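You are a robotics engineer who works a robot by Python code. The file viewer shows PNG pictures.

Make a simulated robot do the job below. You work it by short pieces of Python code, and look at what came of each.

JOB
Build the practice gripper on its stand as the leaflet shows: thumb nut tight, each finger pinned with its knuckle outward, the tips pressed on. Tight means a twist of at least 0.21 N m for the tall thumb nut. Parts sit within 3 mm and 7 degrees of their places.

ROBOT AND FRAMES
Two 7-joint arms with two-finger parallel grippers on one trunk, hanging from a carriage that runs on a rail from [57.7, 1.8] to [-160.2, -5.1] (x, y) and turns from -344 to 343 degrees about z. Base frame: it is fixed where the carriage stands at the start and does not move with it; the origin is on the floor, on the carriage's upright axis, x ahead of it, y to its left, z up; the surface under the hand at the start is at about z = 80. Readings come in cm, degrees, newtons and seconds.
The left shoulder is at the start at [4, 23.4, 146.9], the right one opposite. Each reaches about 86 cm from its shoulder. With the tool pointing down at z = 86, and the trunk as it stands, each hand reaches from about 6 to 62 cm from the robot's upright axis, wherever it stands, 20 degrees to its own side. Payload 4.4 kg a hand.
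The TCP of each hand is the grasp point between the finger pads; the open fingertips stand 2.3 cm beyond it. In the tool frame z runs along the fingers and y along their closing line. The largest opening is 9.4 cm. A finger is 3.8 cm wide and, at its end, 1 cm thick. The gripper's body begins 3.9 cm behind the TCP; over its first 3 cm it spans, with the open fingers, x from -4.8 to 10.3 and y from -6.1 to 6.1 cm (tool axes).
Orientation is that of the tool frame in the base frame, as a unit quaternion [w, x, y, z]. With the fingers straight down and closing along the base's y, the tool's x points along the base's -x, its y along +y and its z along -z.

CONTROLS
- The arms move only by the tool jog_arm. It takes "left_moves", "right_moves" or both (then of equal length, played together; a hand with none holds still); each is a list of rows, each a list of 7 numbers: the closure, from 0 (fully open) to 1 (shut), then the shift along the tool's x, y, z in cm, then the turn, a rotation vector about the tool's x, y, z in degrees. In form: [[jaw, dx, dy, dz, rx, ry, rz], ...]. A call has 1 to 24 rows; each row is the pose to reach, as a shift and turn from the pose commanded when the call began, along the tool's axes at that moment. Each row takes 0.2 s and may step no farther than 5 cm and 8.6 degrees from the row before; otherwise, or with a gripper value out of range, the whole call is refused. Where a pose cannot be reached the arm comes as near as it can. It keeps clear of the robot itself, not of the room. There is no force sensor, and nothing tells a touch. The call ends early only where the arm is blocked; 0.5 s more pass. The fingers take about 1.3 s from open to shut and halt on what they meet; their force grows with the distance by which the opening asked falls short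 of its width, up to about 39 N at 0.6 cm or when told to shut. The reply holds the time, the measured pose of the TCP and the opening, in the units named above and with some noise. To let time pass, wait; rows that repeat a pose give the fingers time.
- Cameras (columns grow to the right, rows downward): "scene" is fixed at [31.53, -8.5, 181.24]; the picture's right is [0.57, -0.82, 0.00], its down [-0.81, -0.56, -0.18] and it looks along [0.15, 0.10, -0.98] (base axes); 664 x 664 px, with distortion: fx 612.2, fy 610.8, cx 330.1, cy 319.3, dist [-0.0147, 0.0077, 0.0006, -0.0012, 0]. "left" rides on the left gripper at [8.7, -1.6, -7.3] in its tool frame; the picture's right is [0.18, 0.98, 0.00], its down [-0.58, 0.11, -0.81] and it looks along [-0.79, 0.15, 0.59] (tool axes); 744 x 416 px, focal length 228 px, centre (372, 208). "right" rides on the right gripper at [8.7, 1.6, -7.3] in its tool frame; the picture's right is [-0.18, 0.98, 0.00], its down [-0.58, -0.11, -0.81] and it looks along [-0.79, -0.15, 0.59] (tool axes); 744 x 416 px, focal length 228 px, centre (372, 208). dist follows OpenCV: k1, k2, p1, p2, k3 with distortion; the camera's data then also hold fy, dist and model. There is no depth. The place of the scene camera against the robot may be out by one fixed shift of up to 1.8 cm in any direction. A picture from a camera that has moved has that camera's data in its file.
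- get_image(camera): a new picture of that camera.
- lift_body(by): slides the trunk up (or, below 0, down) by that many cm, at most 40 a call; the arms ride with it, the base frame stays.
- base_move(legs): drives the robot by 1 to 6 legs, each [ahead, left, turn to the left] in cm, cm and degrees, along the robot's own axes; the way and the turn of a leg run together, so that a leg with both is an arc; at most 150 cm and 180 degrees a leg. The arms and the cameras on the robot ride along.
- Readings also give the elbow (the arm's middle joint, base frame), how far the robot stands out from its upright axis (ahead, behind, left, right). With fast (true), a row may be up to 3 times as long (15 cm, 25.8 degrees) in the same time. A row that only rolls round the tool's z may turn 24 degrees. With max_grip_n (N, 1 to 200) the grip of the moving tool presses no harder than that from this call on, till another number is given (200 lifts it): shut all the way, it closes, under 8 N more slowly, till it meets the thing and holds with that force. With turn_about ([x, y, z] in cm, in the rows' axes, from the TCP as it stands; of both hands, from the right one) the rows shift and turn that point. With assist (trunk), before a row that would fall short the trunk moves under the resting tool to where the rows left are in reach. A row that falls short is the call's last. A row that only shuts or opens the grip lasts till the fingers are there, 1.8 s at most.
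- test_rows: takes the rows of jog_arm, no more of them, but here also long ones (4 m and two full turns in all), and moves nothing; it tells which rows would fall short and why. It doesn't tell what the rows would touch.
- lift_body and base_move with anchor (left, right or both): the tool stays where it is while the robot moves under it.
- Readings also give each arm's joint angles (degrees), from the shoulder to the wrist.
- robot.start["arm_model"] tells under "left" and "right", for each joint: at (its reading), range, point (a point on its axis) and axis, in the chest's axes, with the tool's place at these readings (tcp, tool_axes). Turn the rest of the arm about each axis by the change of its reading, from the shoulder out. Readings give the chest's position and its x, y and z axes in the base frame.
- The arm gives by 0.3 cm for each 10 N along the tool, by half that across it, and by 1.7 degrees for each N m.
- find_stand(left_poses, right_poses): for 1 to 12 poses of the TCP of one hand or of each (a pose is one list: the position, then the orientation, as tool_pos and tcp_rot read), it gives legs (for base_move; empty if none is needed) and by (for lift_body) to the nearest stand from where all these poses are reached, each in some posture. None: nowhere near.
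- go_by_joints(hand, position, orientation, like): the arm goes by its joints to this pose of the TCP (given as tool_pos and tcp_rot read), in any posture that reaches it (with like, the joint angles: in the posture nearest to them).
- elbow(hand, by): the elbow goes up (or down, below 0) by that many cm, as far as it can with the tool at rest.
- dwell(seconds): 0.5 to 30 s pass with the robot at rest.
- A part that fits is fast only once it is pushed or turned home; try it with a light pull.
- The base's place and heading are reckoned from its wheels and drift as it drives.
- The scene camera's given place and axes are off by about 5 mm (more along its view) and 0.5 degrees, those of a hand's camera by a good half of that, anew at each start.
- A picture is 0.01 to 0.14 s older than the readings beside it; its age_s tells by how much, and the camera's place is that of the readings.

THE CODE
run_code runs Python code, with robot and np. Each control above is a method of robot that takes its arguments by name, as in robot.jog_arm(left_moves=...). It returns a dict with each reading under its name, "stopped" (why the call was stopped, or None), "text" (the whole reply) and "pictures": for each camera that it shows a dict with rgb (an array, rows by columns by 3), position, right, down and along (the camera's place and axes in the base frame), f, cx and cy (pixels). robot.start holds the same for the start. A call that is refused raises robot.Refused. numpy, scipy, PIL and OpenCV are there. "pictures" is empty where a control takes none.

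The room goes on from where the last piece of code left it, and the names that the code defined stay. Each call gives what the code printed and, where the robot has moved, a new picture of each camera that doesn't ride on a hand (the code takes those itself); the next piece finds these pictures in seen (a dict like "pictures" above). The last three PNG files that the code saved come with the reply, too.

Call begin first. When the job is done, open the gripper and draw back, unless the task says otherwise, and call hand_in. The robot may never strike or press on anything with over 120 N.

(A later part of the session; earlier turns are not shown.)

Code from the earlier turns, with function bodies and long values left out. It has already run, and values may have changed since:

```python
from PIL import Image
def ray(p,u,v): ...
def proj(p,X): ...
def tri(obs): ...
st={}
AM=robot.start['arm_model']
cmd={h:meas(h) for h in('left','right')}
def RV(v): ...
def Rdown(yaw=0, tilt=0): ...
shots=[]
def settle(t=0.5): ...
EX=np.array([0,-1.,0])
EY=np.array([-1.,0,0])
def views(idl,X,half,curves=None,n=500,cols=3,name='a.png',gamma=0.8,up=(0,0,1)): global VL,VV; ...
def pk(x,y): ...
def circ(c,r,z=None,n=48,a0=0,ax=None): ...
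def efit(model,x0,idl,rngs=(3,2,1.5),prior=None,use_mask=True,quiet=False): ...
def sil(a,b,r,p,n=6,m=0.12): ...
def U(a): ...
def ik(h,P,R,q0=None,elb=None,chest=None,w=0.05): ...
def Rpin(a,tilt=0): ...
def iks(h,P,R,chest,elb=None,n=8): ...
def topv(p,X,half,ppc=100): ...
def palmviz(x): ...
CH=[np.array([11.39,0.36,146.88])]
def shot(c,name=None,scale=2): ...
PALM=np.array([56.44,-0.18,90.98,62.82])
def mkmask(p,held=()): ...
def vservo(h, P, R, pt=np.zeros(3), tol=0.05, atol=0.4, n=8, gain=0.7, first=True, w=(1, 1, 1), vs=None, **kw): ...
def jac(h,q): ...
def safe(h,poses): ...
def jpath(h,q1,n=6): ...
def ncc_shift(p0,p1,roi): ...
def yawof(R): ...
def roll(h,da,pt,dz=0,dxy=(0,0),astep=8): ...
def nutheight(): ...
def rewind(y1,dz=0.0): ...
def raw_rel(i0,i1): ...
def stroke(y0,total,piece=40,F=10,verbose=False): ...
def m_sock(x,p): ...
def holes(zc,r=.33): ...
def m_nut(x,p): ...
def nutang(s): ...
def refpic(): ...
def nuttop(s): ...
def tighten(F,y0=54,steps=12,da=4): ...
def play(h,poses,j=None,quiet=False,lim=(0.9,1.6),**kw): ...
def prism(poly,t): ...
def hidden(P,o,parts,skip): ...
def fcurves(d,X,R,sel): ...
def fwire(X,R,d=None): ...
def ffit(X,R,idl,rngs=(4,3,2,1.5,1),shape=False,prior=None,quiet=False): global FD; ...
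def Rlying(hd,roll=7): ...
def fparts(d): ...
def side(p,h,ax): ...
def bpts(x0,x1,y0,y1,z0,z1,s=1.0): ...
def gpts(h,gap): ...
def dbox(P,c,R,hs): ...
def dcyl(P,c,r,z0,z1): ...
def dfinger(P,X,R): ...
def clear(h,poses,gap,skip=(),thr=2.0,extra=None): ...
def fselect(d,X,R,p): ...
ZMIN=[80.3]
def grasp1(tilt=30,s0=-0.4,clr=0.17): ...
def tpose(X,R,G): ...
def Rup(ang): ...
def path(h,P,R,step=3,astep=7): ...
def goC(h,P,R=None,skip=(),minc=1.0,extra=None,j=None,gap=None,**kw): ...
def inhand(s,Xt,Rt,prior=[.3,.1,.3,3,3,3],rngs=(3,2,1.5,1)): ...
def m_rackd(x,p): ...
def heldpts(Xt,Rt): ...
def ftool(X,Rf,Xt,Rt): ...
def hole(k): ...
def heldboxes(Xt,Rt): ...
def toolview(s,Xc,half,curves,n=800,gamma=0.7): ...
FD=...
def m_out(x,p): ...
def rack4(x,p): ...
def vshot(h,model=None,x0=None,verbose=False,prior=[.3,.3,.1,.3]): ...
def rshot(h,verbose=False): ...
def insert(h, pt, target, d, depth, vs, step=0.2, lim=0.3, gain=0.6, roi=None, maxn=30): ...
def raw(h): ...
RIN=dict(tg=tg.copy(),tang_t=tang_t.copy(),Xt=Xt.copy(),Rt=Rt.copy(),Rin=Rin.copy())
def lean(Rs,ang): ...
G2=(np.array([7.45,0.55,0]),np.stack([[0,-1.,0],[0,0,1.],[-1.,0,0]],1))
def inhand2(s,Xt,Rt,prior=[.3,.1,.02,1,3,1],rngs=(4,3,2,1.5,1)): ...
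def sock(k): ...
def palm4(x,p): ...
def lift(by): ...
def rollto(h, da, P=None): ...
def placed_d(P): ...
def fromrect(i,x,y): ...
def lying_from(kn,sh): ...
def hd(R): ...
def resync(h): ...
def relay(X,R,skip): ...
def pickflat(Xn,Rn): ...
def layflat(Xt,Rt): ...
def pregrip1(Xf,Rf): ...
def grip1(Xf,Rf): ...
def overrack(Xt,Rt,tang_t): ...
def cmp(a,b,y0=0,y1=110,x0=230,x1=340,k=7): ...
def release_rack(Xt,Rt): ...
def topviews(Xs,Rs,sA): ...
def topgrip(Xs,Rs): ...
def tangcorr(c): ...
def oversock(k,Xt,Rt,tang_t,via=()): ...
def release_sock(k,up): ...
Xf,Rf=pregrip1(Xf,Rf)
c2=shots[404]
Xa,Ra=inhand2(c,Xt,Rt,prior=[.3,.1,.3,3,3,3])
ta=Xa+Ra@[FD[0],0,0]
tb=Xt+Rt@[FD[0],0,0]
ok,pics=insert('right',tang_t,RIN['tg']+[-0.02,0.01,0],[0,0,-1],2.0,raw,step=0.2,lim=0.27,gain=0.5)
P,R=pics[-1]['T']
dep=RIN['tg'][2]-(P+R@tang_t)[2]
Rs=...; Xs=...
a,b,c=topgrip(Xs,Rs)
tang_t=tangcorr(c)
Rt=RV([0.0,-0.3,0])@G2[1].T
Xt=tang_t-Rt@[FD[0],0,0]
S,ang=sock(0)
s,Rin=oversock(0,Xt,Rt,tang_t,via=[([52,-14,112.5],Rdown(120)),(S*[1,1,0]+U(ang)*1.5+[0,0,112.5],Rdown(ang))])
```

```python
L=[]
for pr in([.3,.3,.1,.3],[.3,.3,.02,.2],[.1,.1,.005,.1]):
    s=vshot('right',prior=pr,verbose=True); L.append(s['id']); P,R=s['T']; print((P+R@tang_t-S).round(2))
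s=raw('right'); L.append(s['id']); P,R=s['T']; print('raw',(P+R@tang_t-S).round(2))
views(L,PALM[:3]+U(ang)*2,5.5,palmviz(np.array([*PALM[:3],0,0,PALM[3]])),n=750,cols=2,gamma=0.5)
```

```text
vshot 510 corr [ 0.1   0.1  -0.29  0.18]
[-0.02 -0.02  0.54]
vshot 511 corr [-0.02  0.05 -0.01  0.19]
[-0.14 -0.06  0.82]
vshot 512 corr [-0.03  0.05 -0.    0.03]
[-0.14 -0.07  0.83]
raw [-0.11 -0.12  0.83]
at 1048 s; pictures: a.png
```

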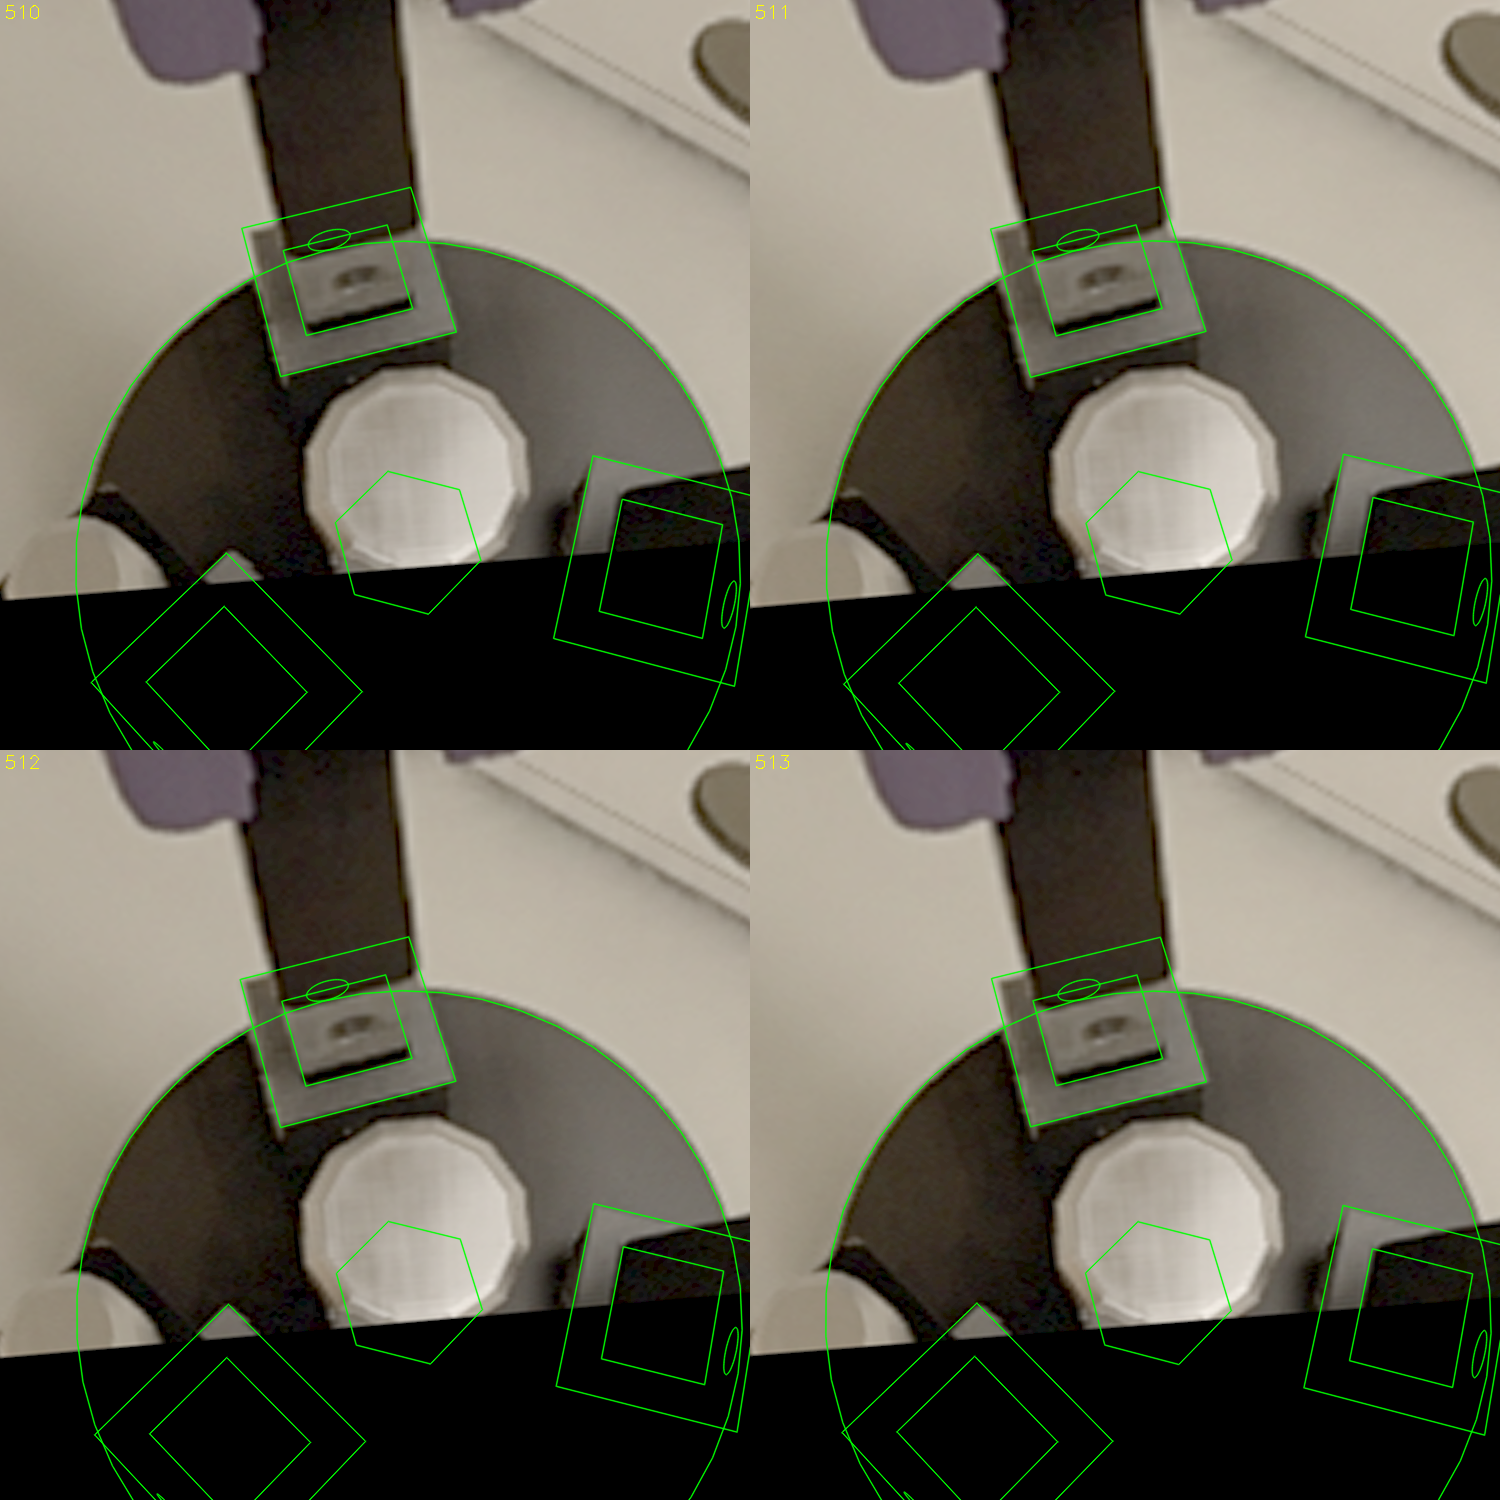

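```python
vtight=lambda h: vshot(h,prior=[.3,.3,.02,.2])
s=vservo('right',S+[0,0,0.35],Rin,tang_t,tol=0.06,gain=0.6,first=False,vs=vtight)
ok,pics=insert('right',tang_t,S,[0,0,-1],1.5,vtight,step=0.2,lim=0.3,gain=0.5,roi=(358,160,386,205))
if ok: ok,pics=insert('right',tang_t,S,[0,0,-1],2.8,vtight,step=0.18,lim=0.36,gain=0.2,roi=(358,160,386,205),maxn=8)
cmp(pics[-1],shots[466],40,140,320,420,7)
```

```text
right vservo 7 shot 521 res [0.01 0.01 0.04] [-0.3 -0.   0.1] corr [-0.16  0.02 -0.    0.1 ] q [43.6, 13.7, -85.1, 97.6, 44.6, -89.3, 23.1] elb [ 52. -29. 120.]
523 depth -0.09 side [-0.07  0.07  0.  ] lag -0.01 corr [-0.03  0.02 -0.01  0.05] [ 0.   -0.01  1.  ]
524 depth 0.06 side [0.02 0.   0.  ] lag 0.03 corr [ 0.01 -0.06 -0.    0.18] [0.09 0.01 1.  ]
525 depth 0.15 side [ 0.08 -0.06  0.  ] lag 0.15 corr [-0.05 -0.08 -0.01  0.13] [ 0.01 -0.    1.  ]
526 depth 0.38 side [0.   0.09 0.  ] lag 0.11 corr [-0.05  0.03 -0.01  0.06] [ 0.01 -0.01  1.  ]
527 depth 0.62 side [0.07 0.06 0.  ] lag 0.07 corr [-0.03  0.   -0.01  0.32] [ 0.01 -0.01  1.  ]
528 depth 0.87 side [0.04 0.09 0.  ] lag 0.02 corr [-0.02  0.07 -0.    0.37] [-0.   -0.02  1.  ]
529 depth 0.99 side [0.04 0.06 0.  ] lag 0.11 corr [-0.08 -0.04 -0.01  0.64] [ 0.   -0.03  1.  ]
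530 depth 1.19 side [0.02 0.1  0.  ] lag 0.1 corr [-0.09  0.11  0.    0.5 ] [ 0.07 -0.01  1.  ]
531 depth 1.35 side [0.23 0.28 0.  ] lag 0.14 corr [0.19 0.2  0.   1.01] [ 0.07 -0.02  1.  ]
532 depth 1.52 side [0.05 0.09 0.  ] lag 0.12 corr [-0.03  0.14  0.    0.09] [-0.05 -0.08  1.  ]
534 depth 1.65 side [0.09 0.06 0.  ] lag 0.06 corr [-0.04  0.05 -0.    0.15] [-0.04 -0.03  1.  ]
535 depth 1.8 side [0.05 0.04 0.  ] lag 0.09 corr [-0.09  0.07  0.    0.12] [-0.01 -0.15  0.99]
536 depth 2.04 side [0.04 0.03 0.  ] lag 0.03 corr [-0.05  0.1  -0.    0.18] [-0.03 -0.16  0.99]
537 depth 2.17 side [-0.    0.07  0.  ] lag 0.07 corr [-0.05  0.08  0.    0.15] [-0.02 -0.18  0.99]
538 depth 2.32 side [ 0.   -0.07  0.  ] lag 0.11 corr [-0.02 -0.05 -0.01  0.16] [-0.07 -0.19  0.99]
539 depth 2.31 side [0.   0.07 0.  ] lag 0.29 corr [-0.    0.04  0.    0.11] [-0.08 -0.19  0.99]
540 depth 2.28 side [-0.    0.07  0.  ] lag 0.5 corr [-0.02  0.04  0.    0.09] [-0.02 -0.18  0.99]
contact
at 1072 s; pictures: scene, a.png
```

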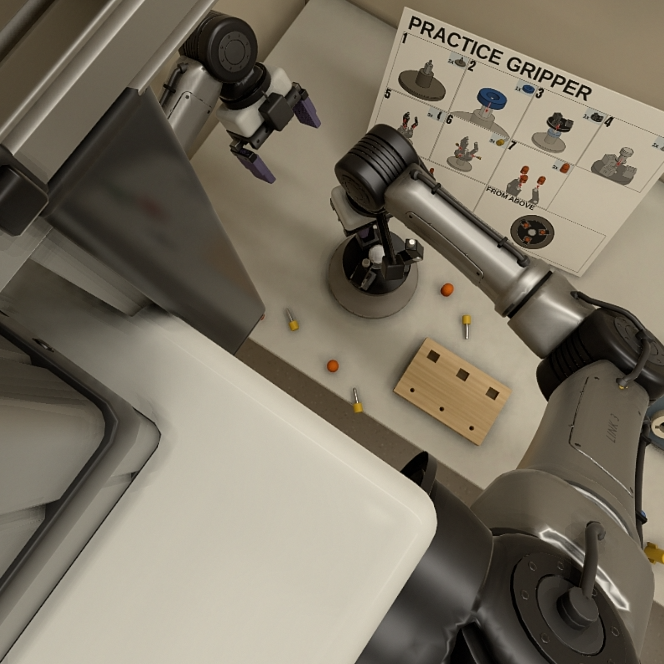

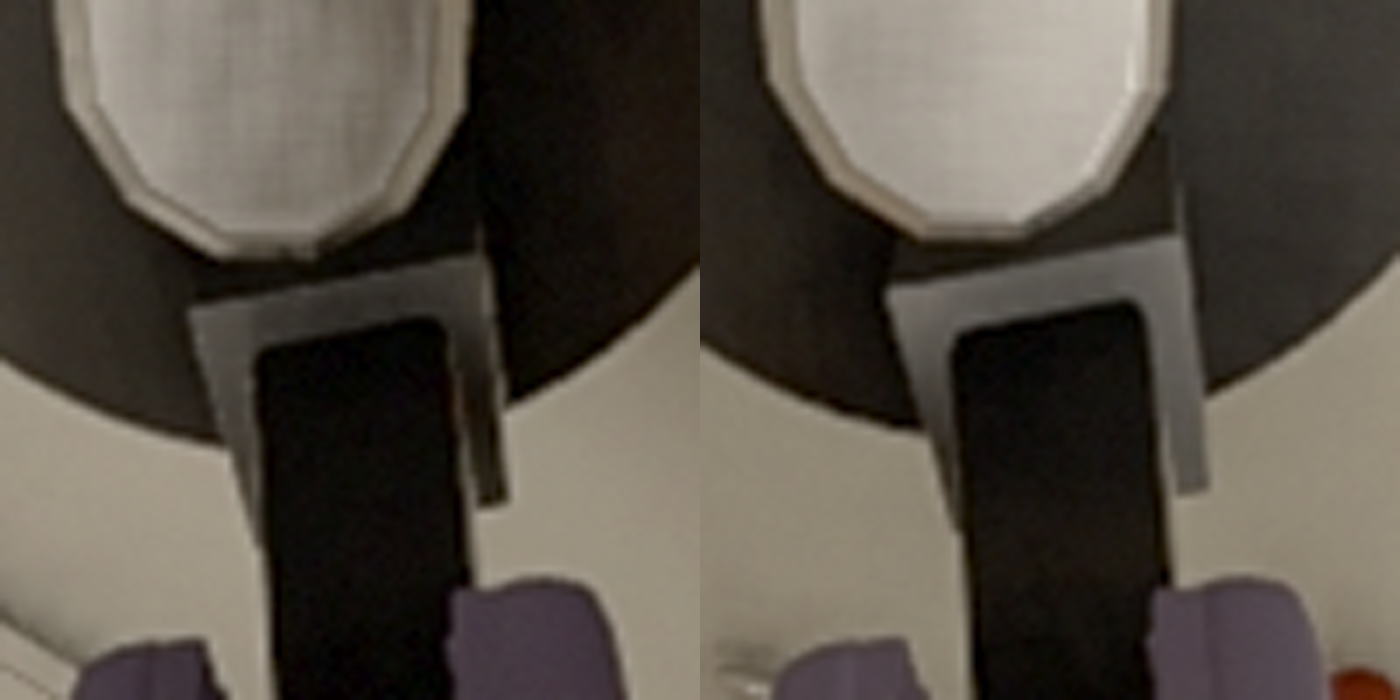

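```python
s=release_sock(0,0.6)
goC('right',cmd['right'][0]+[0,0,3]); goC('right',[50,-20,104],Rdown(60,10),j=0.0); settle()
s=mkmask(shot('right','right')); l=mkmask(shot('left'))
W=sum([fwire(sock(k)[0]+[0,0,.2],Rup(sock(k)[1])) for k in range(3)],[])
views([l['id'],l['id']],PALM[:3]+[0,0,3],8,None,n=700); A=np.array(Image.open('a.png'))[:,:700]
views([l['id']],PALM[:3]+[0,0,3],8,W,n=700); Image.fromarray(np.hstack([A,np.array(Image.open('a.png'))])).save('a.png')
```

```text
unloaded depth 2.24 cmd-meas [-0.17 -0.04 -0.1 ]
right at [58.25  3.14 98.62] err [-0.01 -0.12  0.07] rerr [-0.1  0.4 -0.1] gap 3.25 q [41.8, 13.5, -86.1, 94.5, 43.1, -86.5, 21.8] elb [ 51. -28. 119.] cz 146.87
right at [ 58.32   3.18 104.15] err [0.04 0.05 0.02] rerr [-0. -0. -0.] gap 3.25 q [44.6, 14.3, -83.3, 101.9, 46.3, -93.5, 24.5] elb [ 53. -29. 121.] cz 146.87
shot 542 right
shot 543 left
right at [ 58.4    3.06 107.24] err [ 0.12 -0.07  0.11] rerr [ 0.  -0.1  0. ] gap 3.25 q [47.1, 14.7, -82.4, 105.6, 49.2, -96.6, 26.5] elb [ 54. -29. 122.] cz 146.82
right at [ 49.95 -20.15 104.02] err [-0.05 -0.15  0.02] rerr [ 0.2 -0.3 -0.1] gap 9.36 q [34.4, 58.2, -84.3, 131.5, 36.7, -69.1, 18.1] elb [ 39. -53. 128.] cz 146.95
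shot 544 right
shot 545 left
at 1081 s; pictures: scene, left.png, right.png, a.png
```

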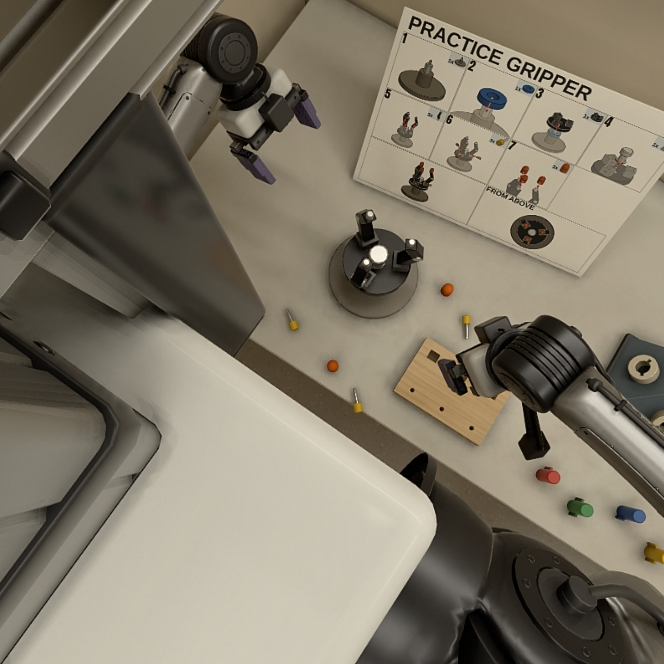

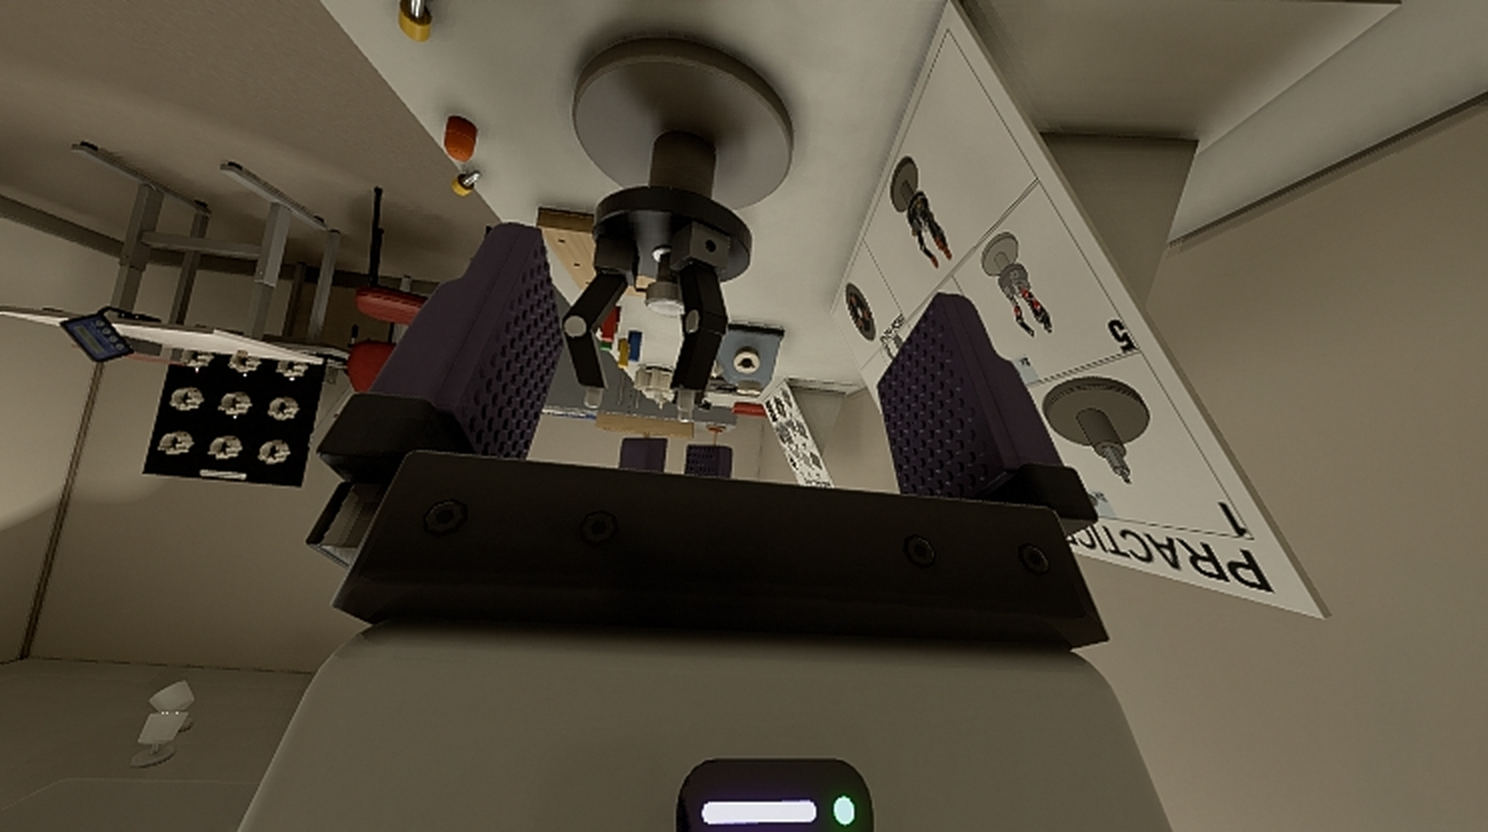

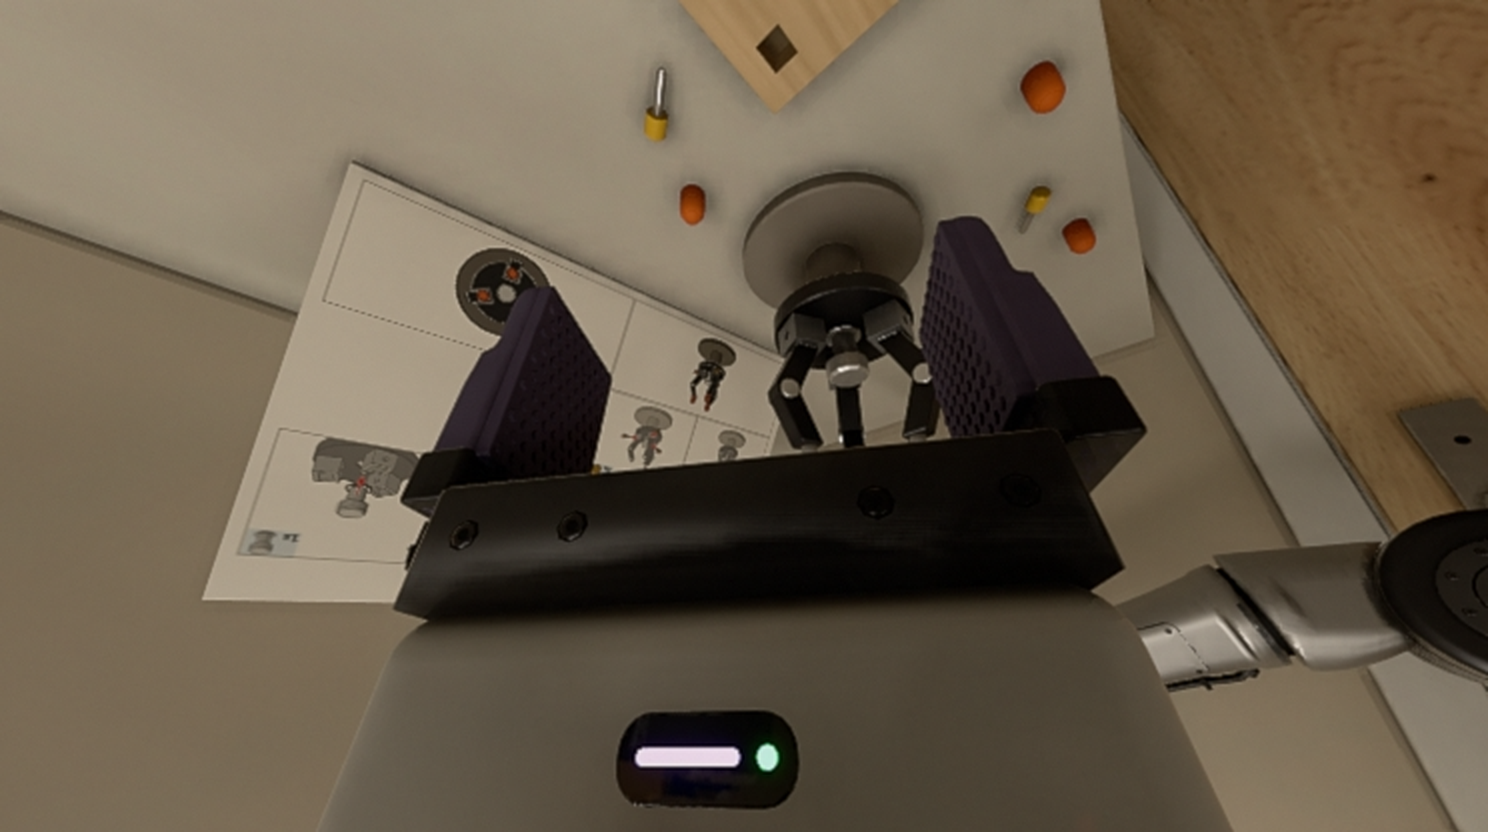

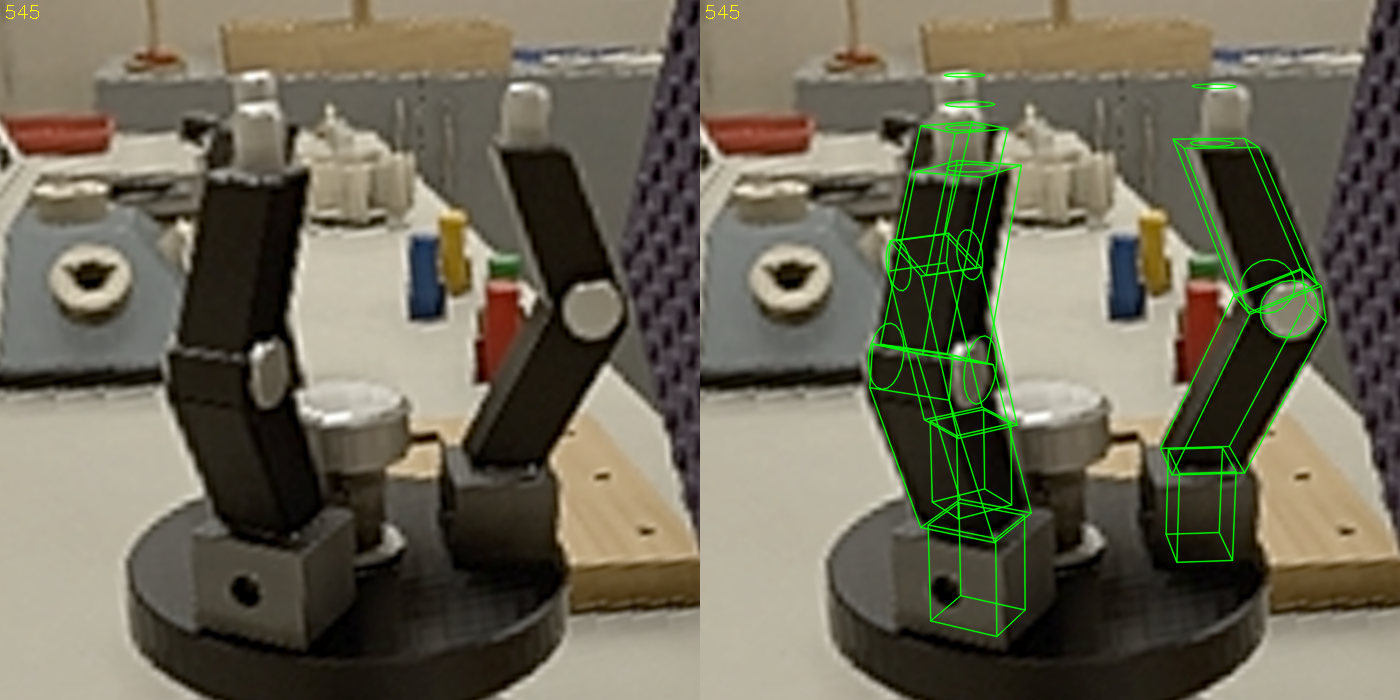

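```python
def seenby(X,cam=None,lo=200,n=12,maxd=22):
    out=[]
    for i,x in enumerate(shots):
        if i<lo or 'T' not in x or (cam and x['cam']!=cam): continue
        d=np.array(X)-x['position']; D=np.linalg.norm(d)
        if d@x['along']<0.3*D or D>maxd: continue
        u,v=np.ravel(proj(x,np.array(X,float)))
        if not(20<u<724 and 20<v<400): continue
        m=mkmask(dict(x))['mask']
        if m[int(v)-8:int(v)+9,int(u)-8:int(u)+9].min()==0: continue
        if any(np.linalg.norm(x['position']-shots[j]['position'])<2.5 for _,j in out): continue
        out.append((round(D,1),i))
    out.sort(); return out[:n]
P3=np.array([58,-17.7,80.3]); L=seenby(P3); print(L)
views([i for _,i in L][:8],P3,2.8,None,n=420,cols=4)
print(seenby([42.3,6.4,80.3],lo=0),seenby([37.5,-10,80.3],lo=0))
```

```text
[(np.float64(16.4), 313), (np.float64(17.4), 402), (np.float64(18.0), 316), (np.float64(19.4), 312), (np.float64(21.0), 300), (np.float64(21.0), 353), (np.float64(21.6), 306)]
[] []
at 1081 s; pictures: a.png
```

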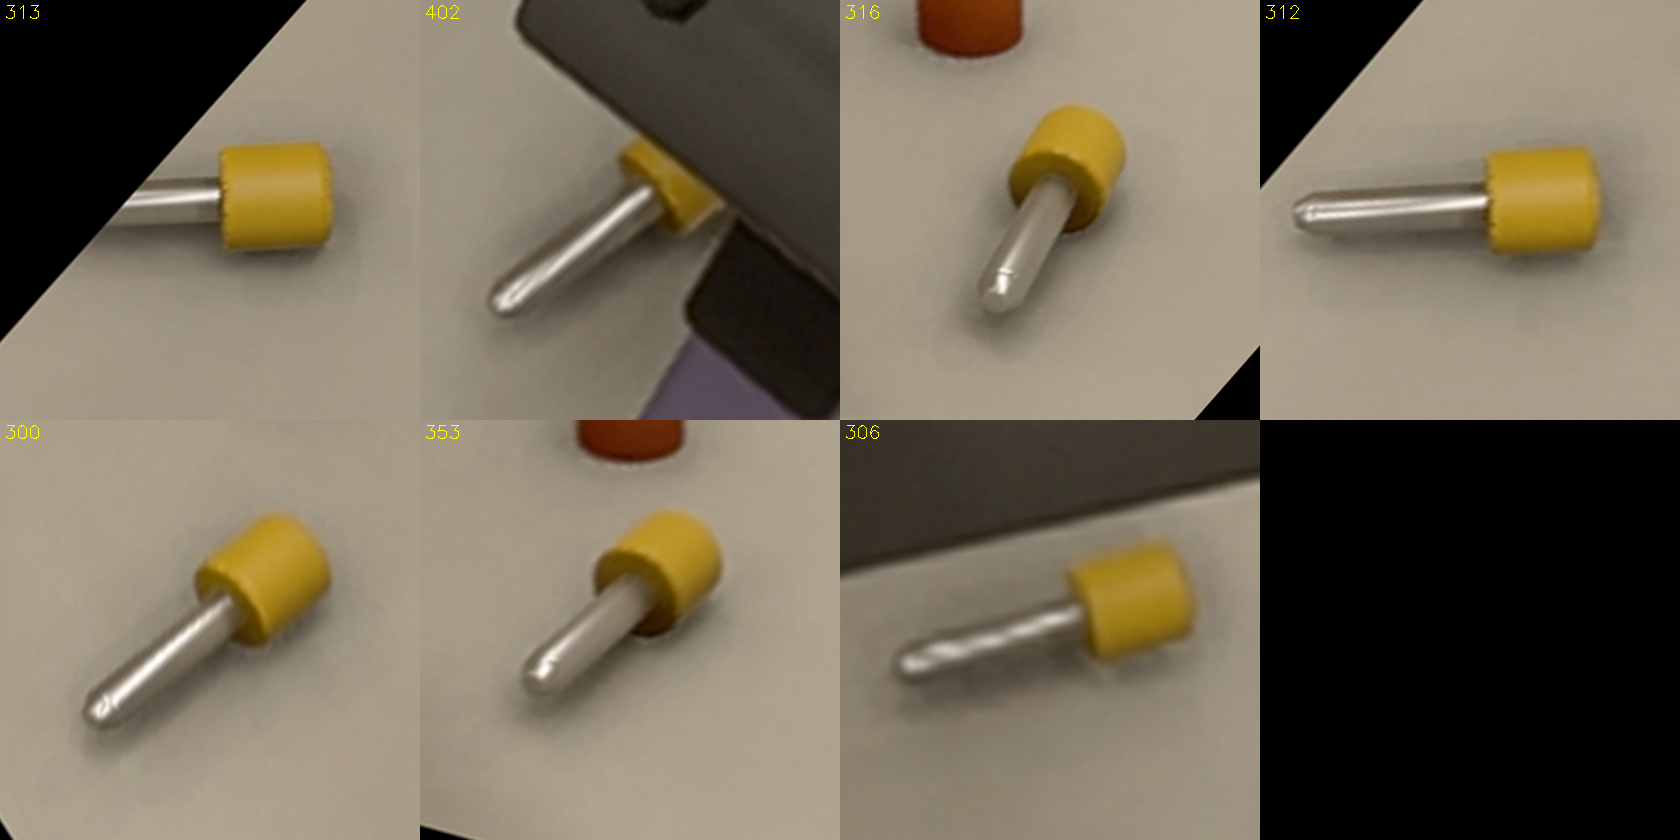

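```python
tip,e1=tri([pk(*a) for a in[(1295,213),(94,715),(997,298),(538,678),(500,308),(895,665)]]); hin,e2=tri([pk(*a) for a in[(1487,200),(232,605),(1060,188),(638,592),(662,198)]])
print(tip.round(2),e1,hin.round(2),e2,np.linalg.norm(tip-hin))
PD=np.array([0.67,1.4,0.28,2.6,0.25,0.16])  # head R, head L, shaft R, shaft L, chamfer L, tip R
def dvec(h,p): return U(h)*np.cos(np.radians(p))+np.array([0,0,np.sin(np.radians(p))])
def rim(c,r,d,o,far=False,full=False,span=130,n=10):
    v=o-c; v=v-d*(v@d); v/=np.linalg.norm(v); w=np.cross(d,v); t=np.radians(np.linspace(-span/2,span/2,n)+(180 if far else 0))
    return c+r*(np.outer(np.cos(t),v)+np.outer(np.sin(t),w))
def pincurves(X,d,p,D=None,parts='hst'):
    # X: middle of the head's inner face, d: toward the tip
    Rh,Lh,Rs,Ls,Lc,Rt_=PD if D is None else D; o=np.array(p['position']); out=[]; ch=0.06
    front=p.setdefault(('front',tuple(np.round(X/3))),bool((o-X)@d>0))
    if 'h' in parts:
        out+=sil(X-d*ch,X-d*(Lh-ch),Rh,p,n=6)
        out+=[rim(X-d*(Lh-ch*.5),Rh-ch*.5,d,o,far=not front)]
        if not front: out+=[rim(X-d*ch*.5,Rh-ch*.5,d,o,span=150,n=12)[:3],rim(X-d*ch*.5,Rh-ch*.5,d,o,span=150,n=12)[-3:]]
    if 's' in parts: out+=sil(X+d*0.7,X+d*(Ls-Lc),Rs,p,n=8)
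    if 't' in parts: out+=[rim(X+d*Ls,Rt_,d,o,far=front,span=90,n=4)]
    return out
def pinwire(X,d,D=None):
    Rh,Lh,Rs,Ls,Lc,Rt_=PD if D is None else D
    return [circ(X,Rh,ax=d),circ(X-d*Lh,Rh,ax=d),circ(X,Rs,ax=d),circ(X+d*(Ls-Lc),Rs,ax=d),circ(X+d*Ls,Rt_,ax=d)]
dd=tip-hin; x0=np.r_[hin,np.degrees(np.arctan2(dd[1],dd[0])),np.degrees(np.arcsin(dd[2]/np.linalg.norm(dd)))]; print(x0)
ids=[313,402,316,312,300,353,306]
for i in ids: mkmask(shots[i])
x=efit(lambda x,p:pincurves(x[:3],dvec(x[3],x[4]),p,np.r_[x[5:9],PD[4:]]),np.r_[x0,PD[:4]],ids,rngs=(2.5,2,1.5,1))
views(ids,P3,2.8,pinwire(x[:3],dvec(x[3],x[4]),np.r_[x[5:9],PD[4:]]),n=420,cols=4)
```

```text
[ 56.17 -18.96  80.61] [0.075, 0.05, 0.152, 0.171, 0.075, 0.094] [ 58.28 -17.64  80.64] [0.057, 0.042, 0.124, 0.158, 0.172] 2.4869934450405995
[  58.27925651  -17.63896083   80.63711044 -147.94013966   -0.71072228]
Traceback (most recent call last):
  File "code128", line 26, in <module>
    x=efit(lambda x,p:pincurves(x[:3],dvec(x[3],x[4]),p,np.r_[x[5:9],PD[4:]]),np.r_[x0,PD[:4]],ids,rngs=(2.5,2,1.5,1))
  File "code23", line 26, in efit
    s=least_squares(res,x,loss='cauchy',f_scale=0.35,diff_step=None); x=s.x
  File "code23", line 23, in res
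    for c,(q,nn,ok) in zip(model(y,p),e): r.append(((proj(p,c)-q)*nn).sum(1)[ok])
                                                     ~~~~~~~~~^~
ValueError: operands could not be broadcast together with shapes (3,2) (8,2)
at 1081 s; pictures: none, as the robot has not moved
```

```python
def pincurves(X,d,p,ref,D=None,parts='hst'):
    Rh,Lh,Rs,Ls,Lc,Rt_=PD if D is None else D; o=np.array(p['position']); out=[]; ch=0.06
    front=(o-ref[0])@ref[1]>0; back=(o-ref[0])@ref[1]<-Lh-1
    if 'h' in parts:
        out+=sil(X-d*ch,X-d*(Lh-ch),Rh,p,n=6)
        out+=[rim(X-d*(Lh-ch*.5),Rh-ch*.5,d,o,far=back)]
        if not front: r_=rim(X-d*ch*.5,Rh-ch*.5,d,o,span=150,n=12); out+=[r_[:3],r_[-3:]]
    if 's' in parts: out+=sil(X+d*0.7,X+d*(Ls-Lc),Rs,p,n=8)
    if 't' in parts: out+=[rim(X+d*Ls,Rt_,d,o,far=front,span=90,n=4)]
    return out
ref=(x0[:3],dvec(*x0[3:5]))
for ids in([313,402,312,300,306],[313,402,316,312,300,353,306]):
    x=efit(lambda x,p:pincurves(x[:3],dvec(x[3],x[4]),p,ref,np.r_[x[5:9],PD[4:]]),np.r_[x0,PD[:4]],ids,rngs=(2.5,2,1.5,1))
views(ids,P3,2.8,pinwire(x[:3],dvec(x[3],x[4]),np.r_[x[5:9],PD[4:]]),n=420,cols=4)
```

```text
fit [  57.023  -18.437   80.713 -147.173    2.371    0.649    2.83     0.209    0.95 ] n 136 med 0.22
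fit [  56.976  -18.407   80.491 -147.947   -2.423    0.652    2.884    0.299    0.95 ] n 207 med 0.27
at 1081 s; pictures: a.png
```

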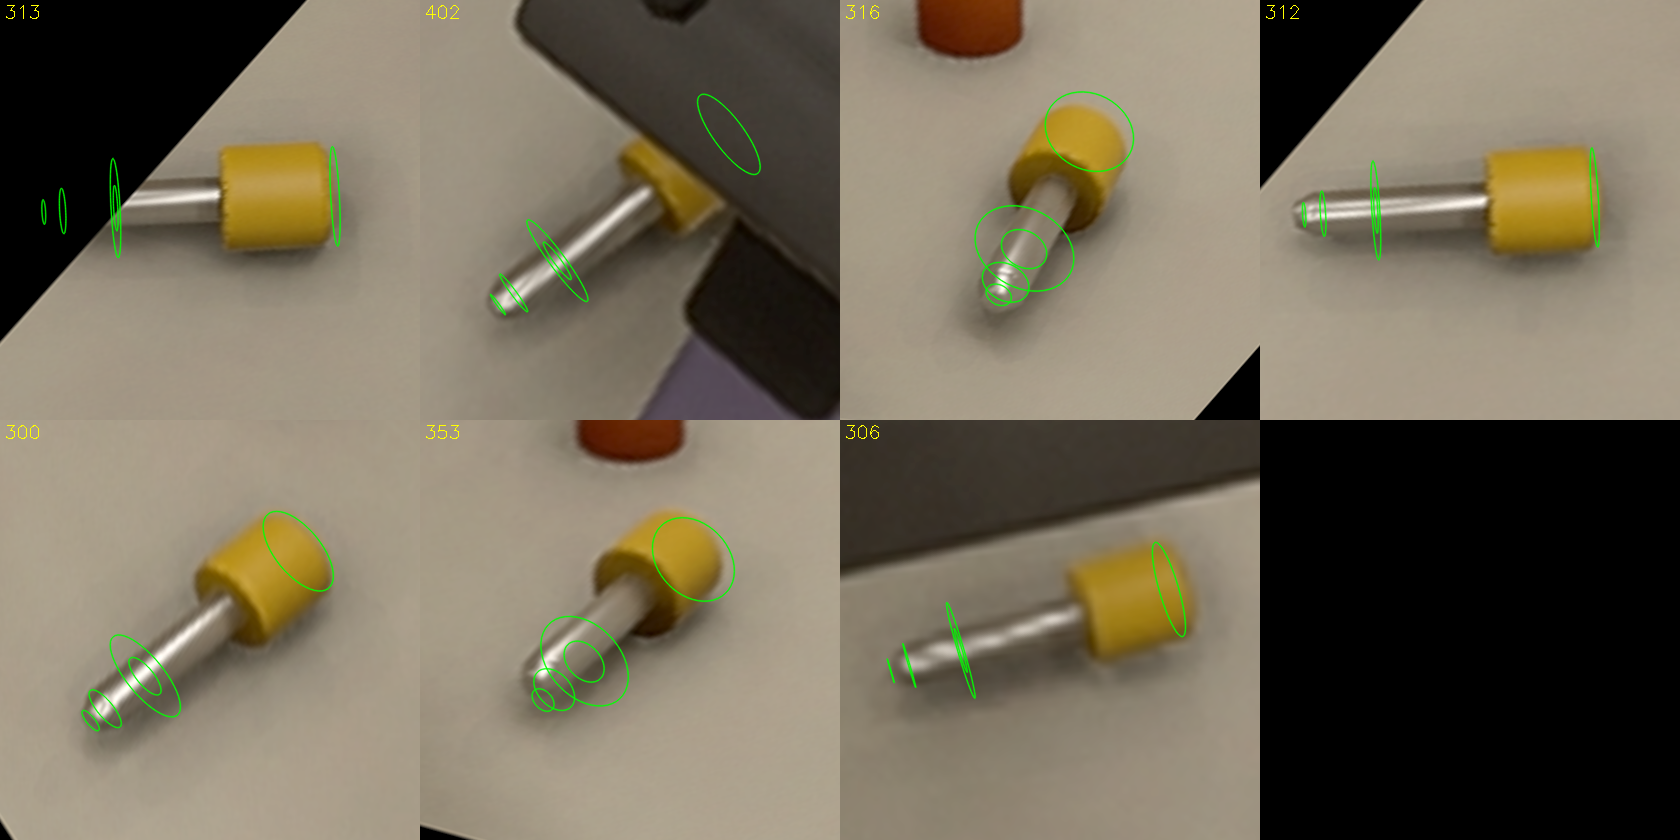

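```python
PD=np.array([0.65,1.35,0.29,2.5,0.25,0.16])
L1=seenby([42.3,6.4,80.4],lo=0,maxd=34,n=6); L2=seenby([37.5,-10,80.4],lo=0,maxd=34,n=6); print(L1,L2)
A=[]
for L,X in((L1,[42.3,6.4,80.45]),(L2,[37.5,-10,80.45])):
    A.append(np.hstack([(255*(topv(shots[i],X,3.5,40)/255.)**0.7).astype(np.uint8) for _,i in (L+L)[:6]]))
Image.fromarray(np.vstack(A)).save('a.png'); print(EX,EY)
for dz in(0,-7):
    ch=CH[0]+[0,0,dz]; print('chest',ch.round(1))
    for nm,h,P,R,el in[('L pin1','left',[42.5,6.8,82.3],Rdown(-121),(1,24)),('L pin2','left',[38,-9.5,82.3],Rdown(-136),(1,20)),('L hand','left',[45,5,106],Rdown(-90),(1,24)),
        ('L ins','left',PALM[:3]*[1,1,0]+U(59.55)*8+[0,0,89.9],Rpin(59.55),(1,26)),('R ins2','right',PALM[:3]*[1,1,0]+U(299.55)*8+[0,0,89.9],Rpin(299.55),None),
        ('R ins1','right',PALM[:3]*[1,1,0]+U(179.55)*9+[0,0,89.9],Rpin(179.55),None),('R hand','right',[45,-1,104],Rpin(270),None)]:
        o=iks(h,P,R,ch,el,n=8); seen_=[]
        for m,q,e in o:
            k=(q[4]>0,q[5]>0,q[6]>0)
            if k not in seen_: seen_.append(k); print('  ',nm,m,q,e)
        if not o: print('  ',nm,'none')
```

```text
[(np.float64(25.5), 78), (np.float64(27.3), 71), (np.float64(27.9), 147), (np.float64(29.2), 131), (np.float64(30.7), 92), (np.float64(30.7), 137)] [(np.float64(30.5), 146), (np.float64(30.7), 11), (np.float64(31.2), 354), (np.float64(31.6), 135), (np.float64(33.0), 118), (np.float64(33.8), 151)]
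[ 0. -1.  0.] [-1.  0.  0.]
chest [ 22.3   0.8 147.1]
Traceback (most recent call last):
  File "code130", line 13, in <module>
    o=iks(h,P,R,ch,el,n=8); seen_=[]
  File "code35", line 12, in iks
    q0=np.array([30,20,-40,80,0,0,0.])+rng.uniform(-1,1,7)*[20,15,30,20,150,100,160]
                                       ^^^^^^^^^^^
AttributeError: 'int' object has no attribute 'uniform'
at 1081 s; pictures: a.png
```

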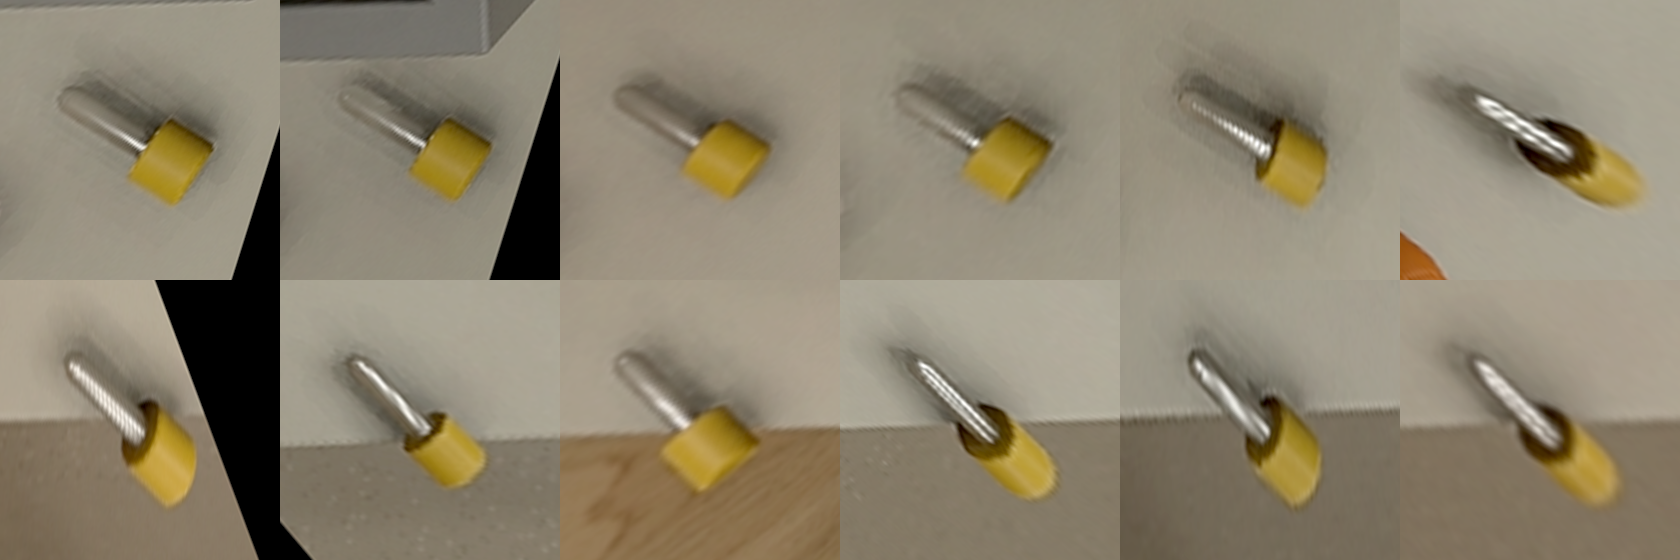

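```python
RNG=np.random.default_rng(1)
def iks(h,P,R,chest,elb=None,n=8):
    out=[]; rg=np.array(AM[h]['range'])
    for k in range(n):
        q0=np.array([30,20,-40,80,0,0,0.])+RNG.uniform(-1,1,7)*[20,15,30,20,150,100,160]
        q,e,el=ik(h,np.array(P,float),R,q0,elb,chest)
        if e<0.05: out.append((round(float(np.minimum(q-rg[:,0],rg[:,1]-q).min()),1),q,el))
    out.sort(key=lambda t:-t[0]); return out
def study(lst,ch,n=8):
    for nm,h,P,R,el in lst:
        o=iks(h,P,R,ch,el,n=n); seen_=[]
        for m,q,e in o:
            k=(q[4]>0,q[5]>0,q[6]>0)
            if k not in seen_: seen_.append(k); print('  ',nm,m,q.round(0),e.round(0))
        if not o: print('  ',nm,'none')
PC=PALM[:3]*[1,1,0]+[0,0,89.9]
lst=[('L pin1','left',[42.5,6.8,82.3],Rdown(-124),(1,24)),('L pin2','left',[38,-9.5,82.3],Rdown(-139),(1,20)),('L hand','left',[45,5,106],Rdown(-90),(1,24)),
        ('L ins','left',PC+U(59.55)*8,Rpin(59.55),(1,26)),('R ins2','right',PC+U(299.55)*8,Rpin(299.55),None),
        ('R ins1','right',PC+U(179.55)*9,Rpin(179.55),None),('R hand','right',[45,-1,104],Rpin(270),None)]
for dz in(0,-9):
    ch=CH[0]+[0,0,dz]; print('chest',ch.round(1)); study(lst,ch)
print(np.array(AM['left']['range']).T); print(st['stands out'])
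```

```text
chest [ 22.3   0.8 147.1]
   L pin1 25.4 [-18.   2. -32.  90.  -8. -74. -90.] [ 18.  24. 110.]
   L pin1 2.0 [  53.    4. -145.   90.   36.  -47.    4.] [ 55.  25. 123.]
   L pin2 21.5 [  5.  -2. -78.  72.   5. -75. -63.] [ 30.  20. 110.]
   L pin2 2.0 [-13. -11. -48.  72. 162.  72.  93.] [ 20.  15. 111.]
   L pin2 2.0 [  17.   -1.  -96.   72. -162.   72.  131.] [ 37.  21. 111.]
   L hand 8.2 [  85.    3. -139.  128.   51.  -57.   49.] [ 63.  24. 141.]
   L ins none
   R ins2 none
   R ins1 29.4 [-10.   6. -64.  68.  71.  71. 124.] [ 22. -24. 110.]
   R ins1 29.0 [ -10.    6.  -62.   68. -110.  -70.  -56.] [ 21. -24. 110.]
   R ins1 2.6 [-29. -20.  -8.  68.  -2.  49. 160.] [ 12.  -9. 115.]
   R hand 37.9 [ -14.   26.  -37.  106.  -70.   50. -104.] [ 21. -37. 113.]
   R hand 31.2 [-23.   8. -16. 106.  94. -72.  82.] [ 15. -27. 112.]
   R hand 3.3 [  30.   41.  -98.  106.   14.   26. -169.] [ 41. -45. 121.]
   R hand 2.0 [  31.   41. -100.  106. -162.  -27.    8.] [ 42. -45. 121.]
chest [ 22.3   0.8 138.1]
   L pin1 25.5 [-22.   2. -32. 108.  -9. -89. -93.] [ 15.  24. 102.]
   L pin1 2.0 [  64.    5. -145.  108.   37.  -54.   11.] [ 59.  26. 120.]
   L pin2 21.0 [ -5.  -2. -65.  92.  -6. -92. -75.] [ 24.  20. 101.]
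   L pin2 20.8 [  38.   -2. -116.   92.   36.  -78.  -26.] [ 48.  20. 108.]
   L pin2 18.8 [  37.   -2. -114.   92. -145.   79.  152.] [ 48.  20. 108.]
   L pin2 2.0 [-16.  -9. -52.  92. 162.  88.  91.] [ 18.  16. 102.]
   L hand 5.8 [  98.    3. -132.  138.   62.  -57.   50.] [ 64.  24. 141.]
   L ins 7.3 [  16.    4.  -16.   58.  -87.  108. -109.] [ 39.  26. 103.]
   L ins 7.0 [  16.    4.  -16.   58.   93. -108.   71.] [ 39.  26. 103.]
   L ins 2.0 [  63.   13. -145.   58.   29.   79. -156.] [ 58.  31. 119.]
   L ins 2.0 [  63.   13. -145.   58. -151.  -79.   24.] [ 58.  31. 119.]
   R ins2 33.1 [  34.   25.  -74.   60.  -36.   82. -123.] [ 47. -36. 109.]
   R ins2 22.4 [ 22.  19. -45.  60. 120. -93.  66.] [ 42. -33. 105.]
   R ins2 13.7 [  60.   20. -133.   60.   17.   77. -152.] [ 56. -33. 118.]
   R ins2 2.7 [  60.   19. -135.   60. -161.  -77.   27.] [ 57. -33. 118.]
   R ins1 38.3 [ -5.  15. -75.  92. -95. -77. -75.] [ 24. -30. 101.]
   R ins1 32.2 [  0.  16. -82.  92.  90.  83. 105.] [ 27. -30. 101.]
   R ins1 2.0 [-40. -21. -15.  92.  -2.  36. 156.] [  6.  -9. 110.]
   R hand 21.1 [  27.   47.  -88.  123.   -5.   14. -147.] [ 39. -48. 113.]
   R hand 21.1 [ -9.  34. -43. 123. 106. -39.  93.] [ 24. -42. 106.]
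   R hand 16.0 [  30.   47.  -92.  123.    5.   14. -156.] [ 40. -48. 114.]
   R hand 2.0 [  34.   47.  -96.  123. -162.  -15.   12.] [ 42. -48. 115.]
[[ -66.  -23. -147.    2. -164. -115. -172.]
 [ 170.  147.  147.  144.  164.  115.  172.]]
[43.9, 9.4, 32.4, 60.4]
at 1081 s; pictures: none, as the robot has not moved
```

```python
TP=15
lst=[('L ins r7.3','left',PC+U(59.55)*7.3+[0,0,-.5],Rpin(59.55,TP),(1,25)),('L ins r11','left',PC+U(59.55)*11.5+[0,0,-.5],Rpin(59.55,TP),(1,25)),
     ('R ins2','right',PC+U(299.55)*8,Rpin(299.55,TP),None),('R ins1','right',PC+U(179.55)*9,Rpin(179.55,TP),None),('R hand45','right',[41,5,89.5],Rpin(225,TP),None),('R hand80','right',[43,5,89.5],Rpin(260,TP),None)]
for dz in(-4,-7):
    ch=CH[0]+[0,0,dz]; print('chest',ch.round(1)); study(lst,ch,6)
x=shots[432]
for u,v in((562,255),(640,215),(744,243)):
    o,r=ray(x,u,v); print([ (o+r*(y-o[1])/r[1]).round(1) for y in(-14,-10,0,10)])
```

```text
chest [ 22.3   0.8 143.1]
   L ins r7.3 13.7 [  16.    3.  -16.   55. -103.  101. -115.] [ 39.  25. 108.]
   L ins r7.3 13.1 [  15.    2.  -15.   55.   76. -102.   65.] [ 39.  25. 108.]
   L ins r11 7.6 [  19.    2.   -7.   50.   70. -107.   61.] [ 41.  25. 109.]
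   L ins r11 2.0 [  60.   13. -145.   50. -159.  -72.   26.] [ 57.  31. 122.]
   R ins2 35.9 [  28.   22.  -61.   58.  -60.   79. -118.] [ 44. -34. 112.]
   R ins2 30.6 [ 23.  19. -49.  58. 109. -84.  65.] [ 42. -33. 111.]
   R ins2 2.3 [  62.   14. -145.   58. -158.  -66.   24.] [ 58. -30. 124.]
   R ins1 34.9 [-13.  12. -63.  90.  92.  63. 102.] [ 20. -28. 106.]
   R ins1 34.7 [-13.  12. -62.  90. -88. -63. -79.] [ 19. -28. 106.]
   R hand45 47.8 [  5.  25. -90.  95. -85. -42. -76.] [ 29. -36. 108.]
   R hand45 47.4 [ -2.  24. -82.  95.  90.  35. 103.] [ 26. -35. 108.]
   R hand45 21.7 [ -36.   -1.  -26.   95.  -71.   19. -133.] [  6. -20. 111.]
   R hand80 48.0 [   3.   28.  -71.   93.  -47.   12. -124.] [ 29. -37. 109.]
   R hand80 35.1 [-19.  12. -36.  93.  87. -40.  78.] [ 17. -29. 107.]
   R hand80 34.7 [  31.   27. -112.   93. -104.  -24.  -46.] [ 43. -37. 113.]
chest [ 22.3   0.8 140.1]
   L ins r7.3 10.8 [  13.    3.  -14.   64. -104.  104. -109.] [ 38.  25. 104.]
   L ins r7.3 10.2 [  13.    2.  -13.   64.   76. -105.   71.] [ 38.  25. 104.]
   L ins r7.3 2.0 [  66.   13. -145.   64. -157.  -62.   25.] [ 59.  31. 123.]
   L ins r7.3 2.0 [  66.   13. -145.   64.   23.   62. -155.] [ 59.  31. 123.]
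   L ins r11 4.8 [  16.    2.   -6.   59. -109.  110. -112.] [ 40.  25. 105.]
   L ins r11 4.6 [  16.    2.   -6.   59.   71. -110.   68.] [ 40.  25. 105.]
   L ins r11 2.0 [  66.   16. -145.   59.   21.   68. -154.] [ 58.  33. 123.]
   R ins2 43.6 [  34.   28.  -74.   66.  -49.   71. -117.] [ 46. -38. 112.]
   R ins2 25.4 [ 39.  29. -83.  66. 139. -68.  60.] [ 48. -38. 114.]
   R ins1 28.0 [  8.  18. -91.  96. -68. -87. -79.] [ 31. -31. 104.]
   R ins1 2.0 [-41. -21. -16.  96.  19.  20. 136.] [  6.  -8. 112.]
   R hand45 42.7 [-20.  20. -58. 101. -97. -16. -85.] [ 16. -33. 106.]
   R hand45 42.7 [-14.  23. -65. 101.  89.  23.  94.] [ 19. -35. 105.]
   R hand45 11.7 [-32.  10. -40. 101. 152.  -4.  14.] [  9. -27. 107.]
   R hand45 2.0 [ -31.   10.  -40.  101.  -24.    4. -170.] [  9. -27. 107.]
   R hand80 44.0 [ -1.  28. -66. 100. -77.  14. -96.] [ 27. -38. 106.]
   R hand80 44.0 [  20.   31.  -94.  100. -116.   -9.  -43.] [ 38. -40. 108.]
   R hand80 18.2 [  9.  31. -79. 100. 146.  -5.  48.] [ 32. -39. 107.]
   R hand80 2.0 [  12.   31.  -84.  100.    6.    4. -170.] [ 34. -40. 107.]
[array([ 42. , -14. , 107.9]), array([ 40.5, -10. , 111.2]), array([ 36.6,   0. , 119.7]), array([ 32.7,  10. , 128.1])]
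[array([ 35.5, -14. , 107.4]), array([ 32.7, -10. , 110.7]), array([ 25.5,   0. , 118.9]), array([ 18.3,  10. , 127.1])]
[array([ 29.5, -14. , 113.9]), array([ 25.4, -10. , 118.5]), array([ 15.2,   0. , 130. ]), array([  5. ,  10. , 141.5])]
at 1081 s; pictures: none, as the robot has not moved
```

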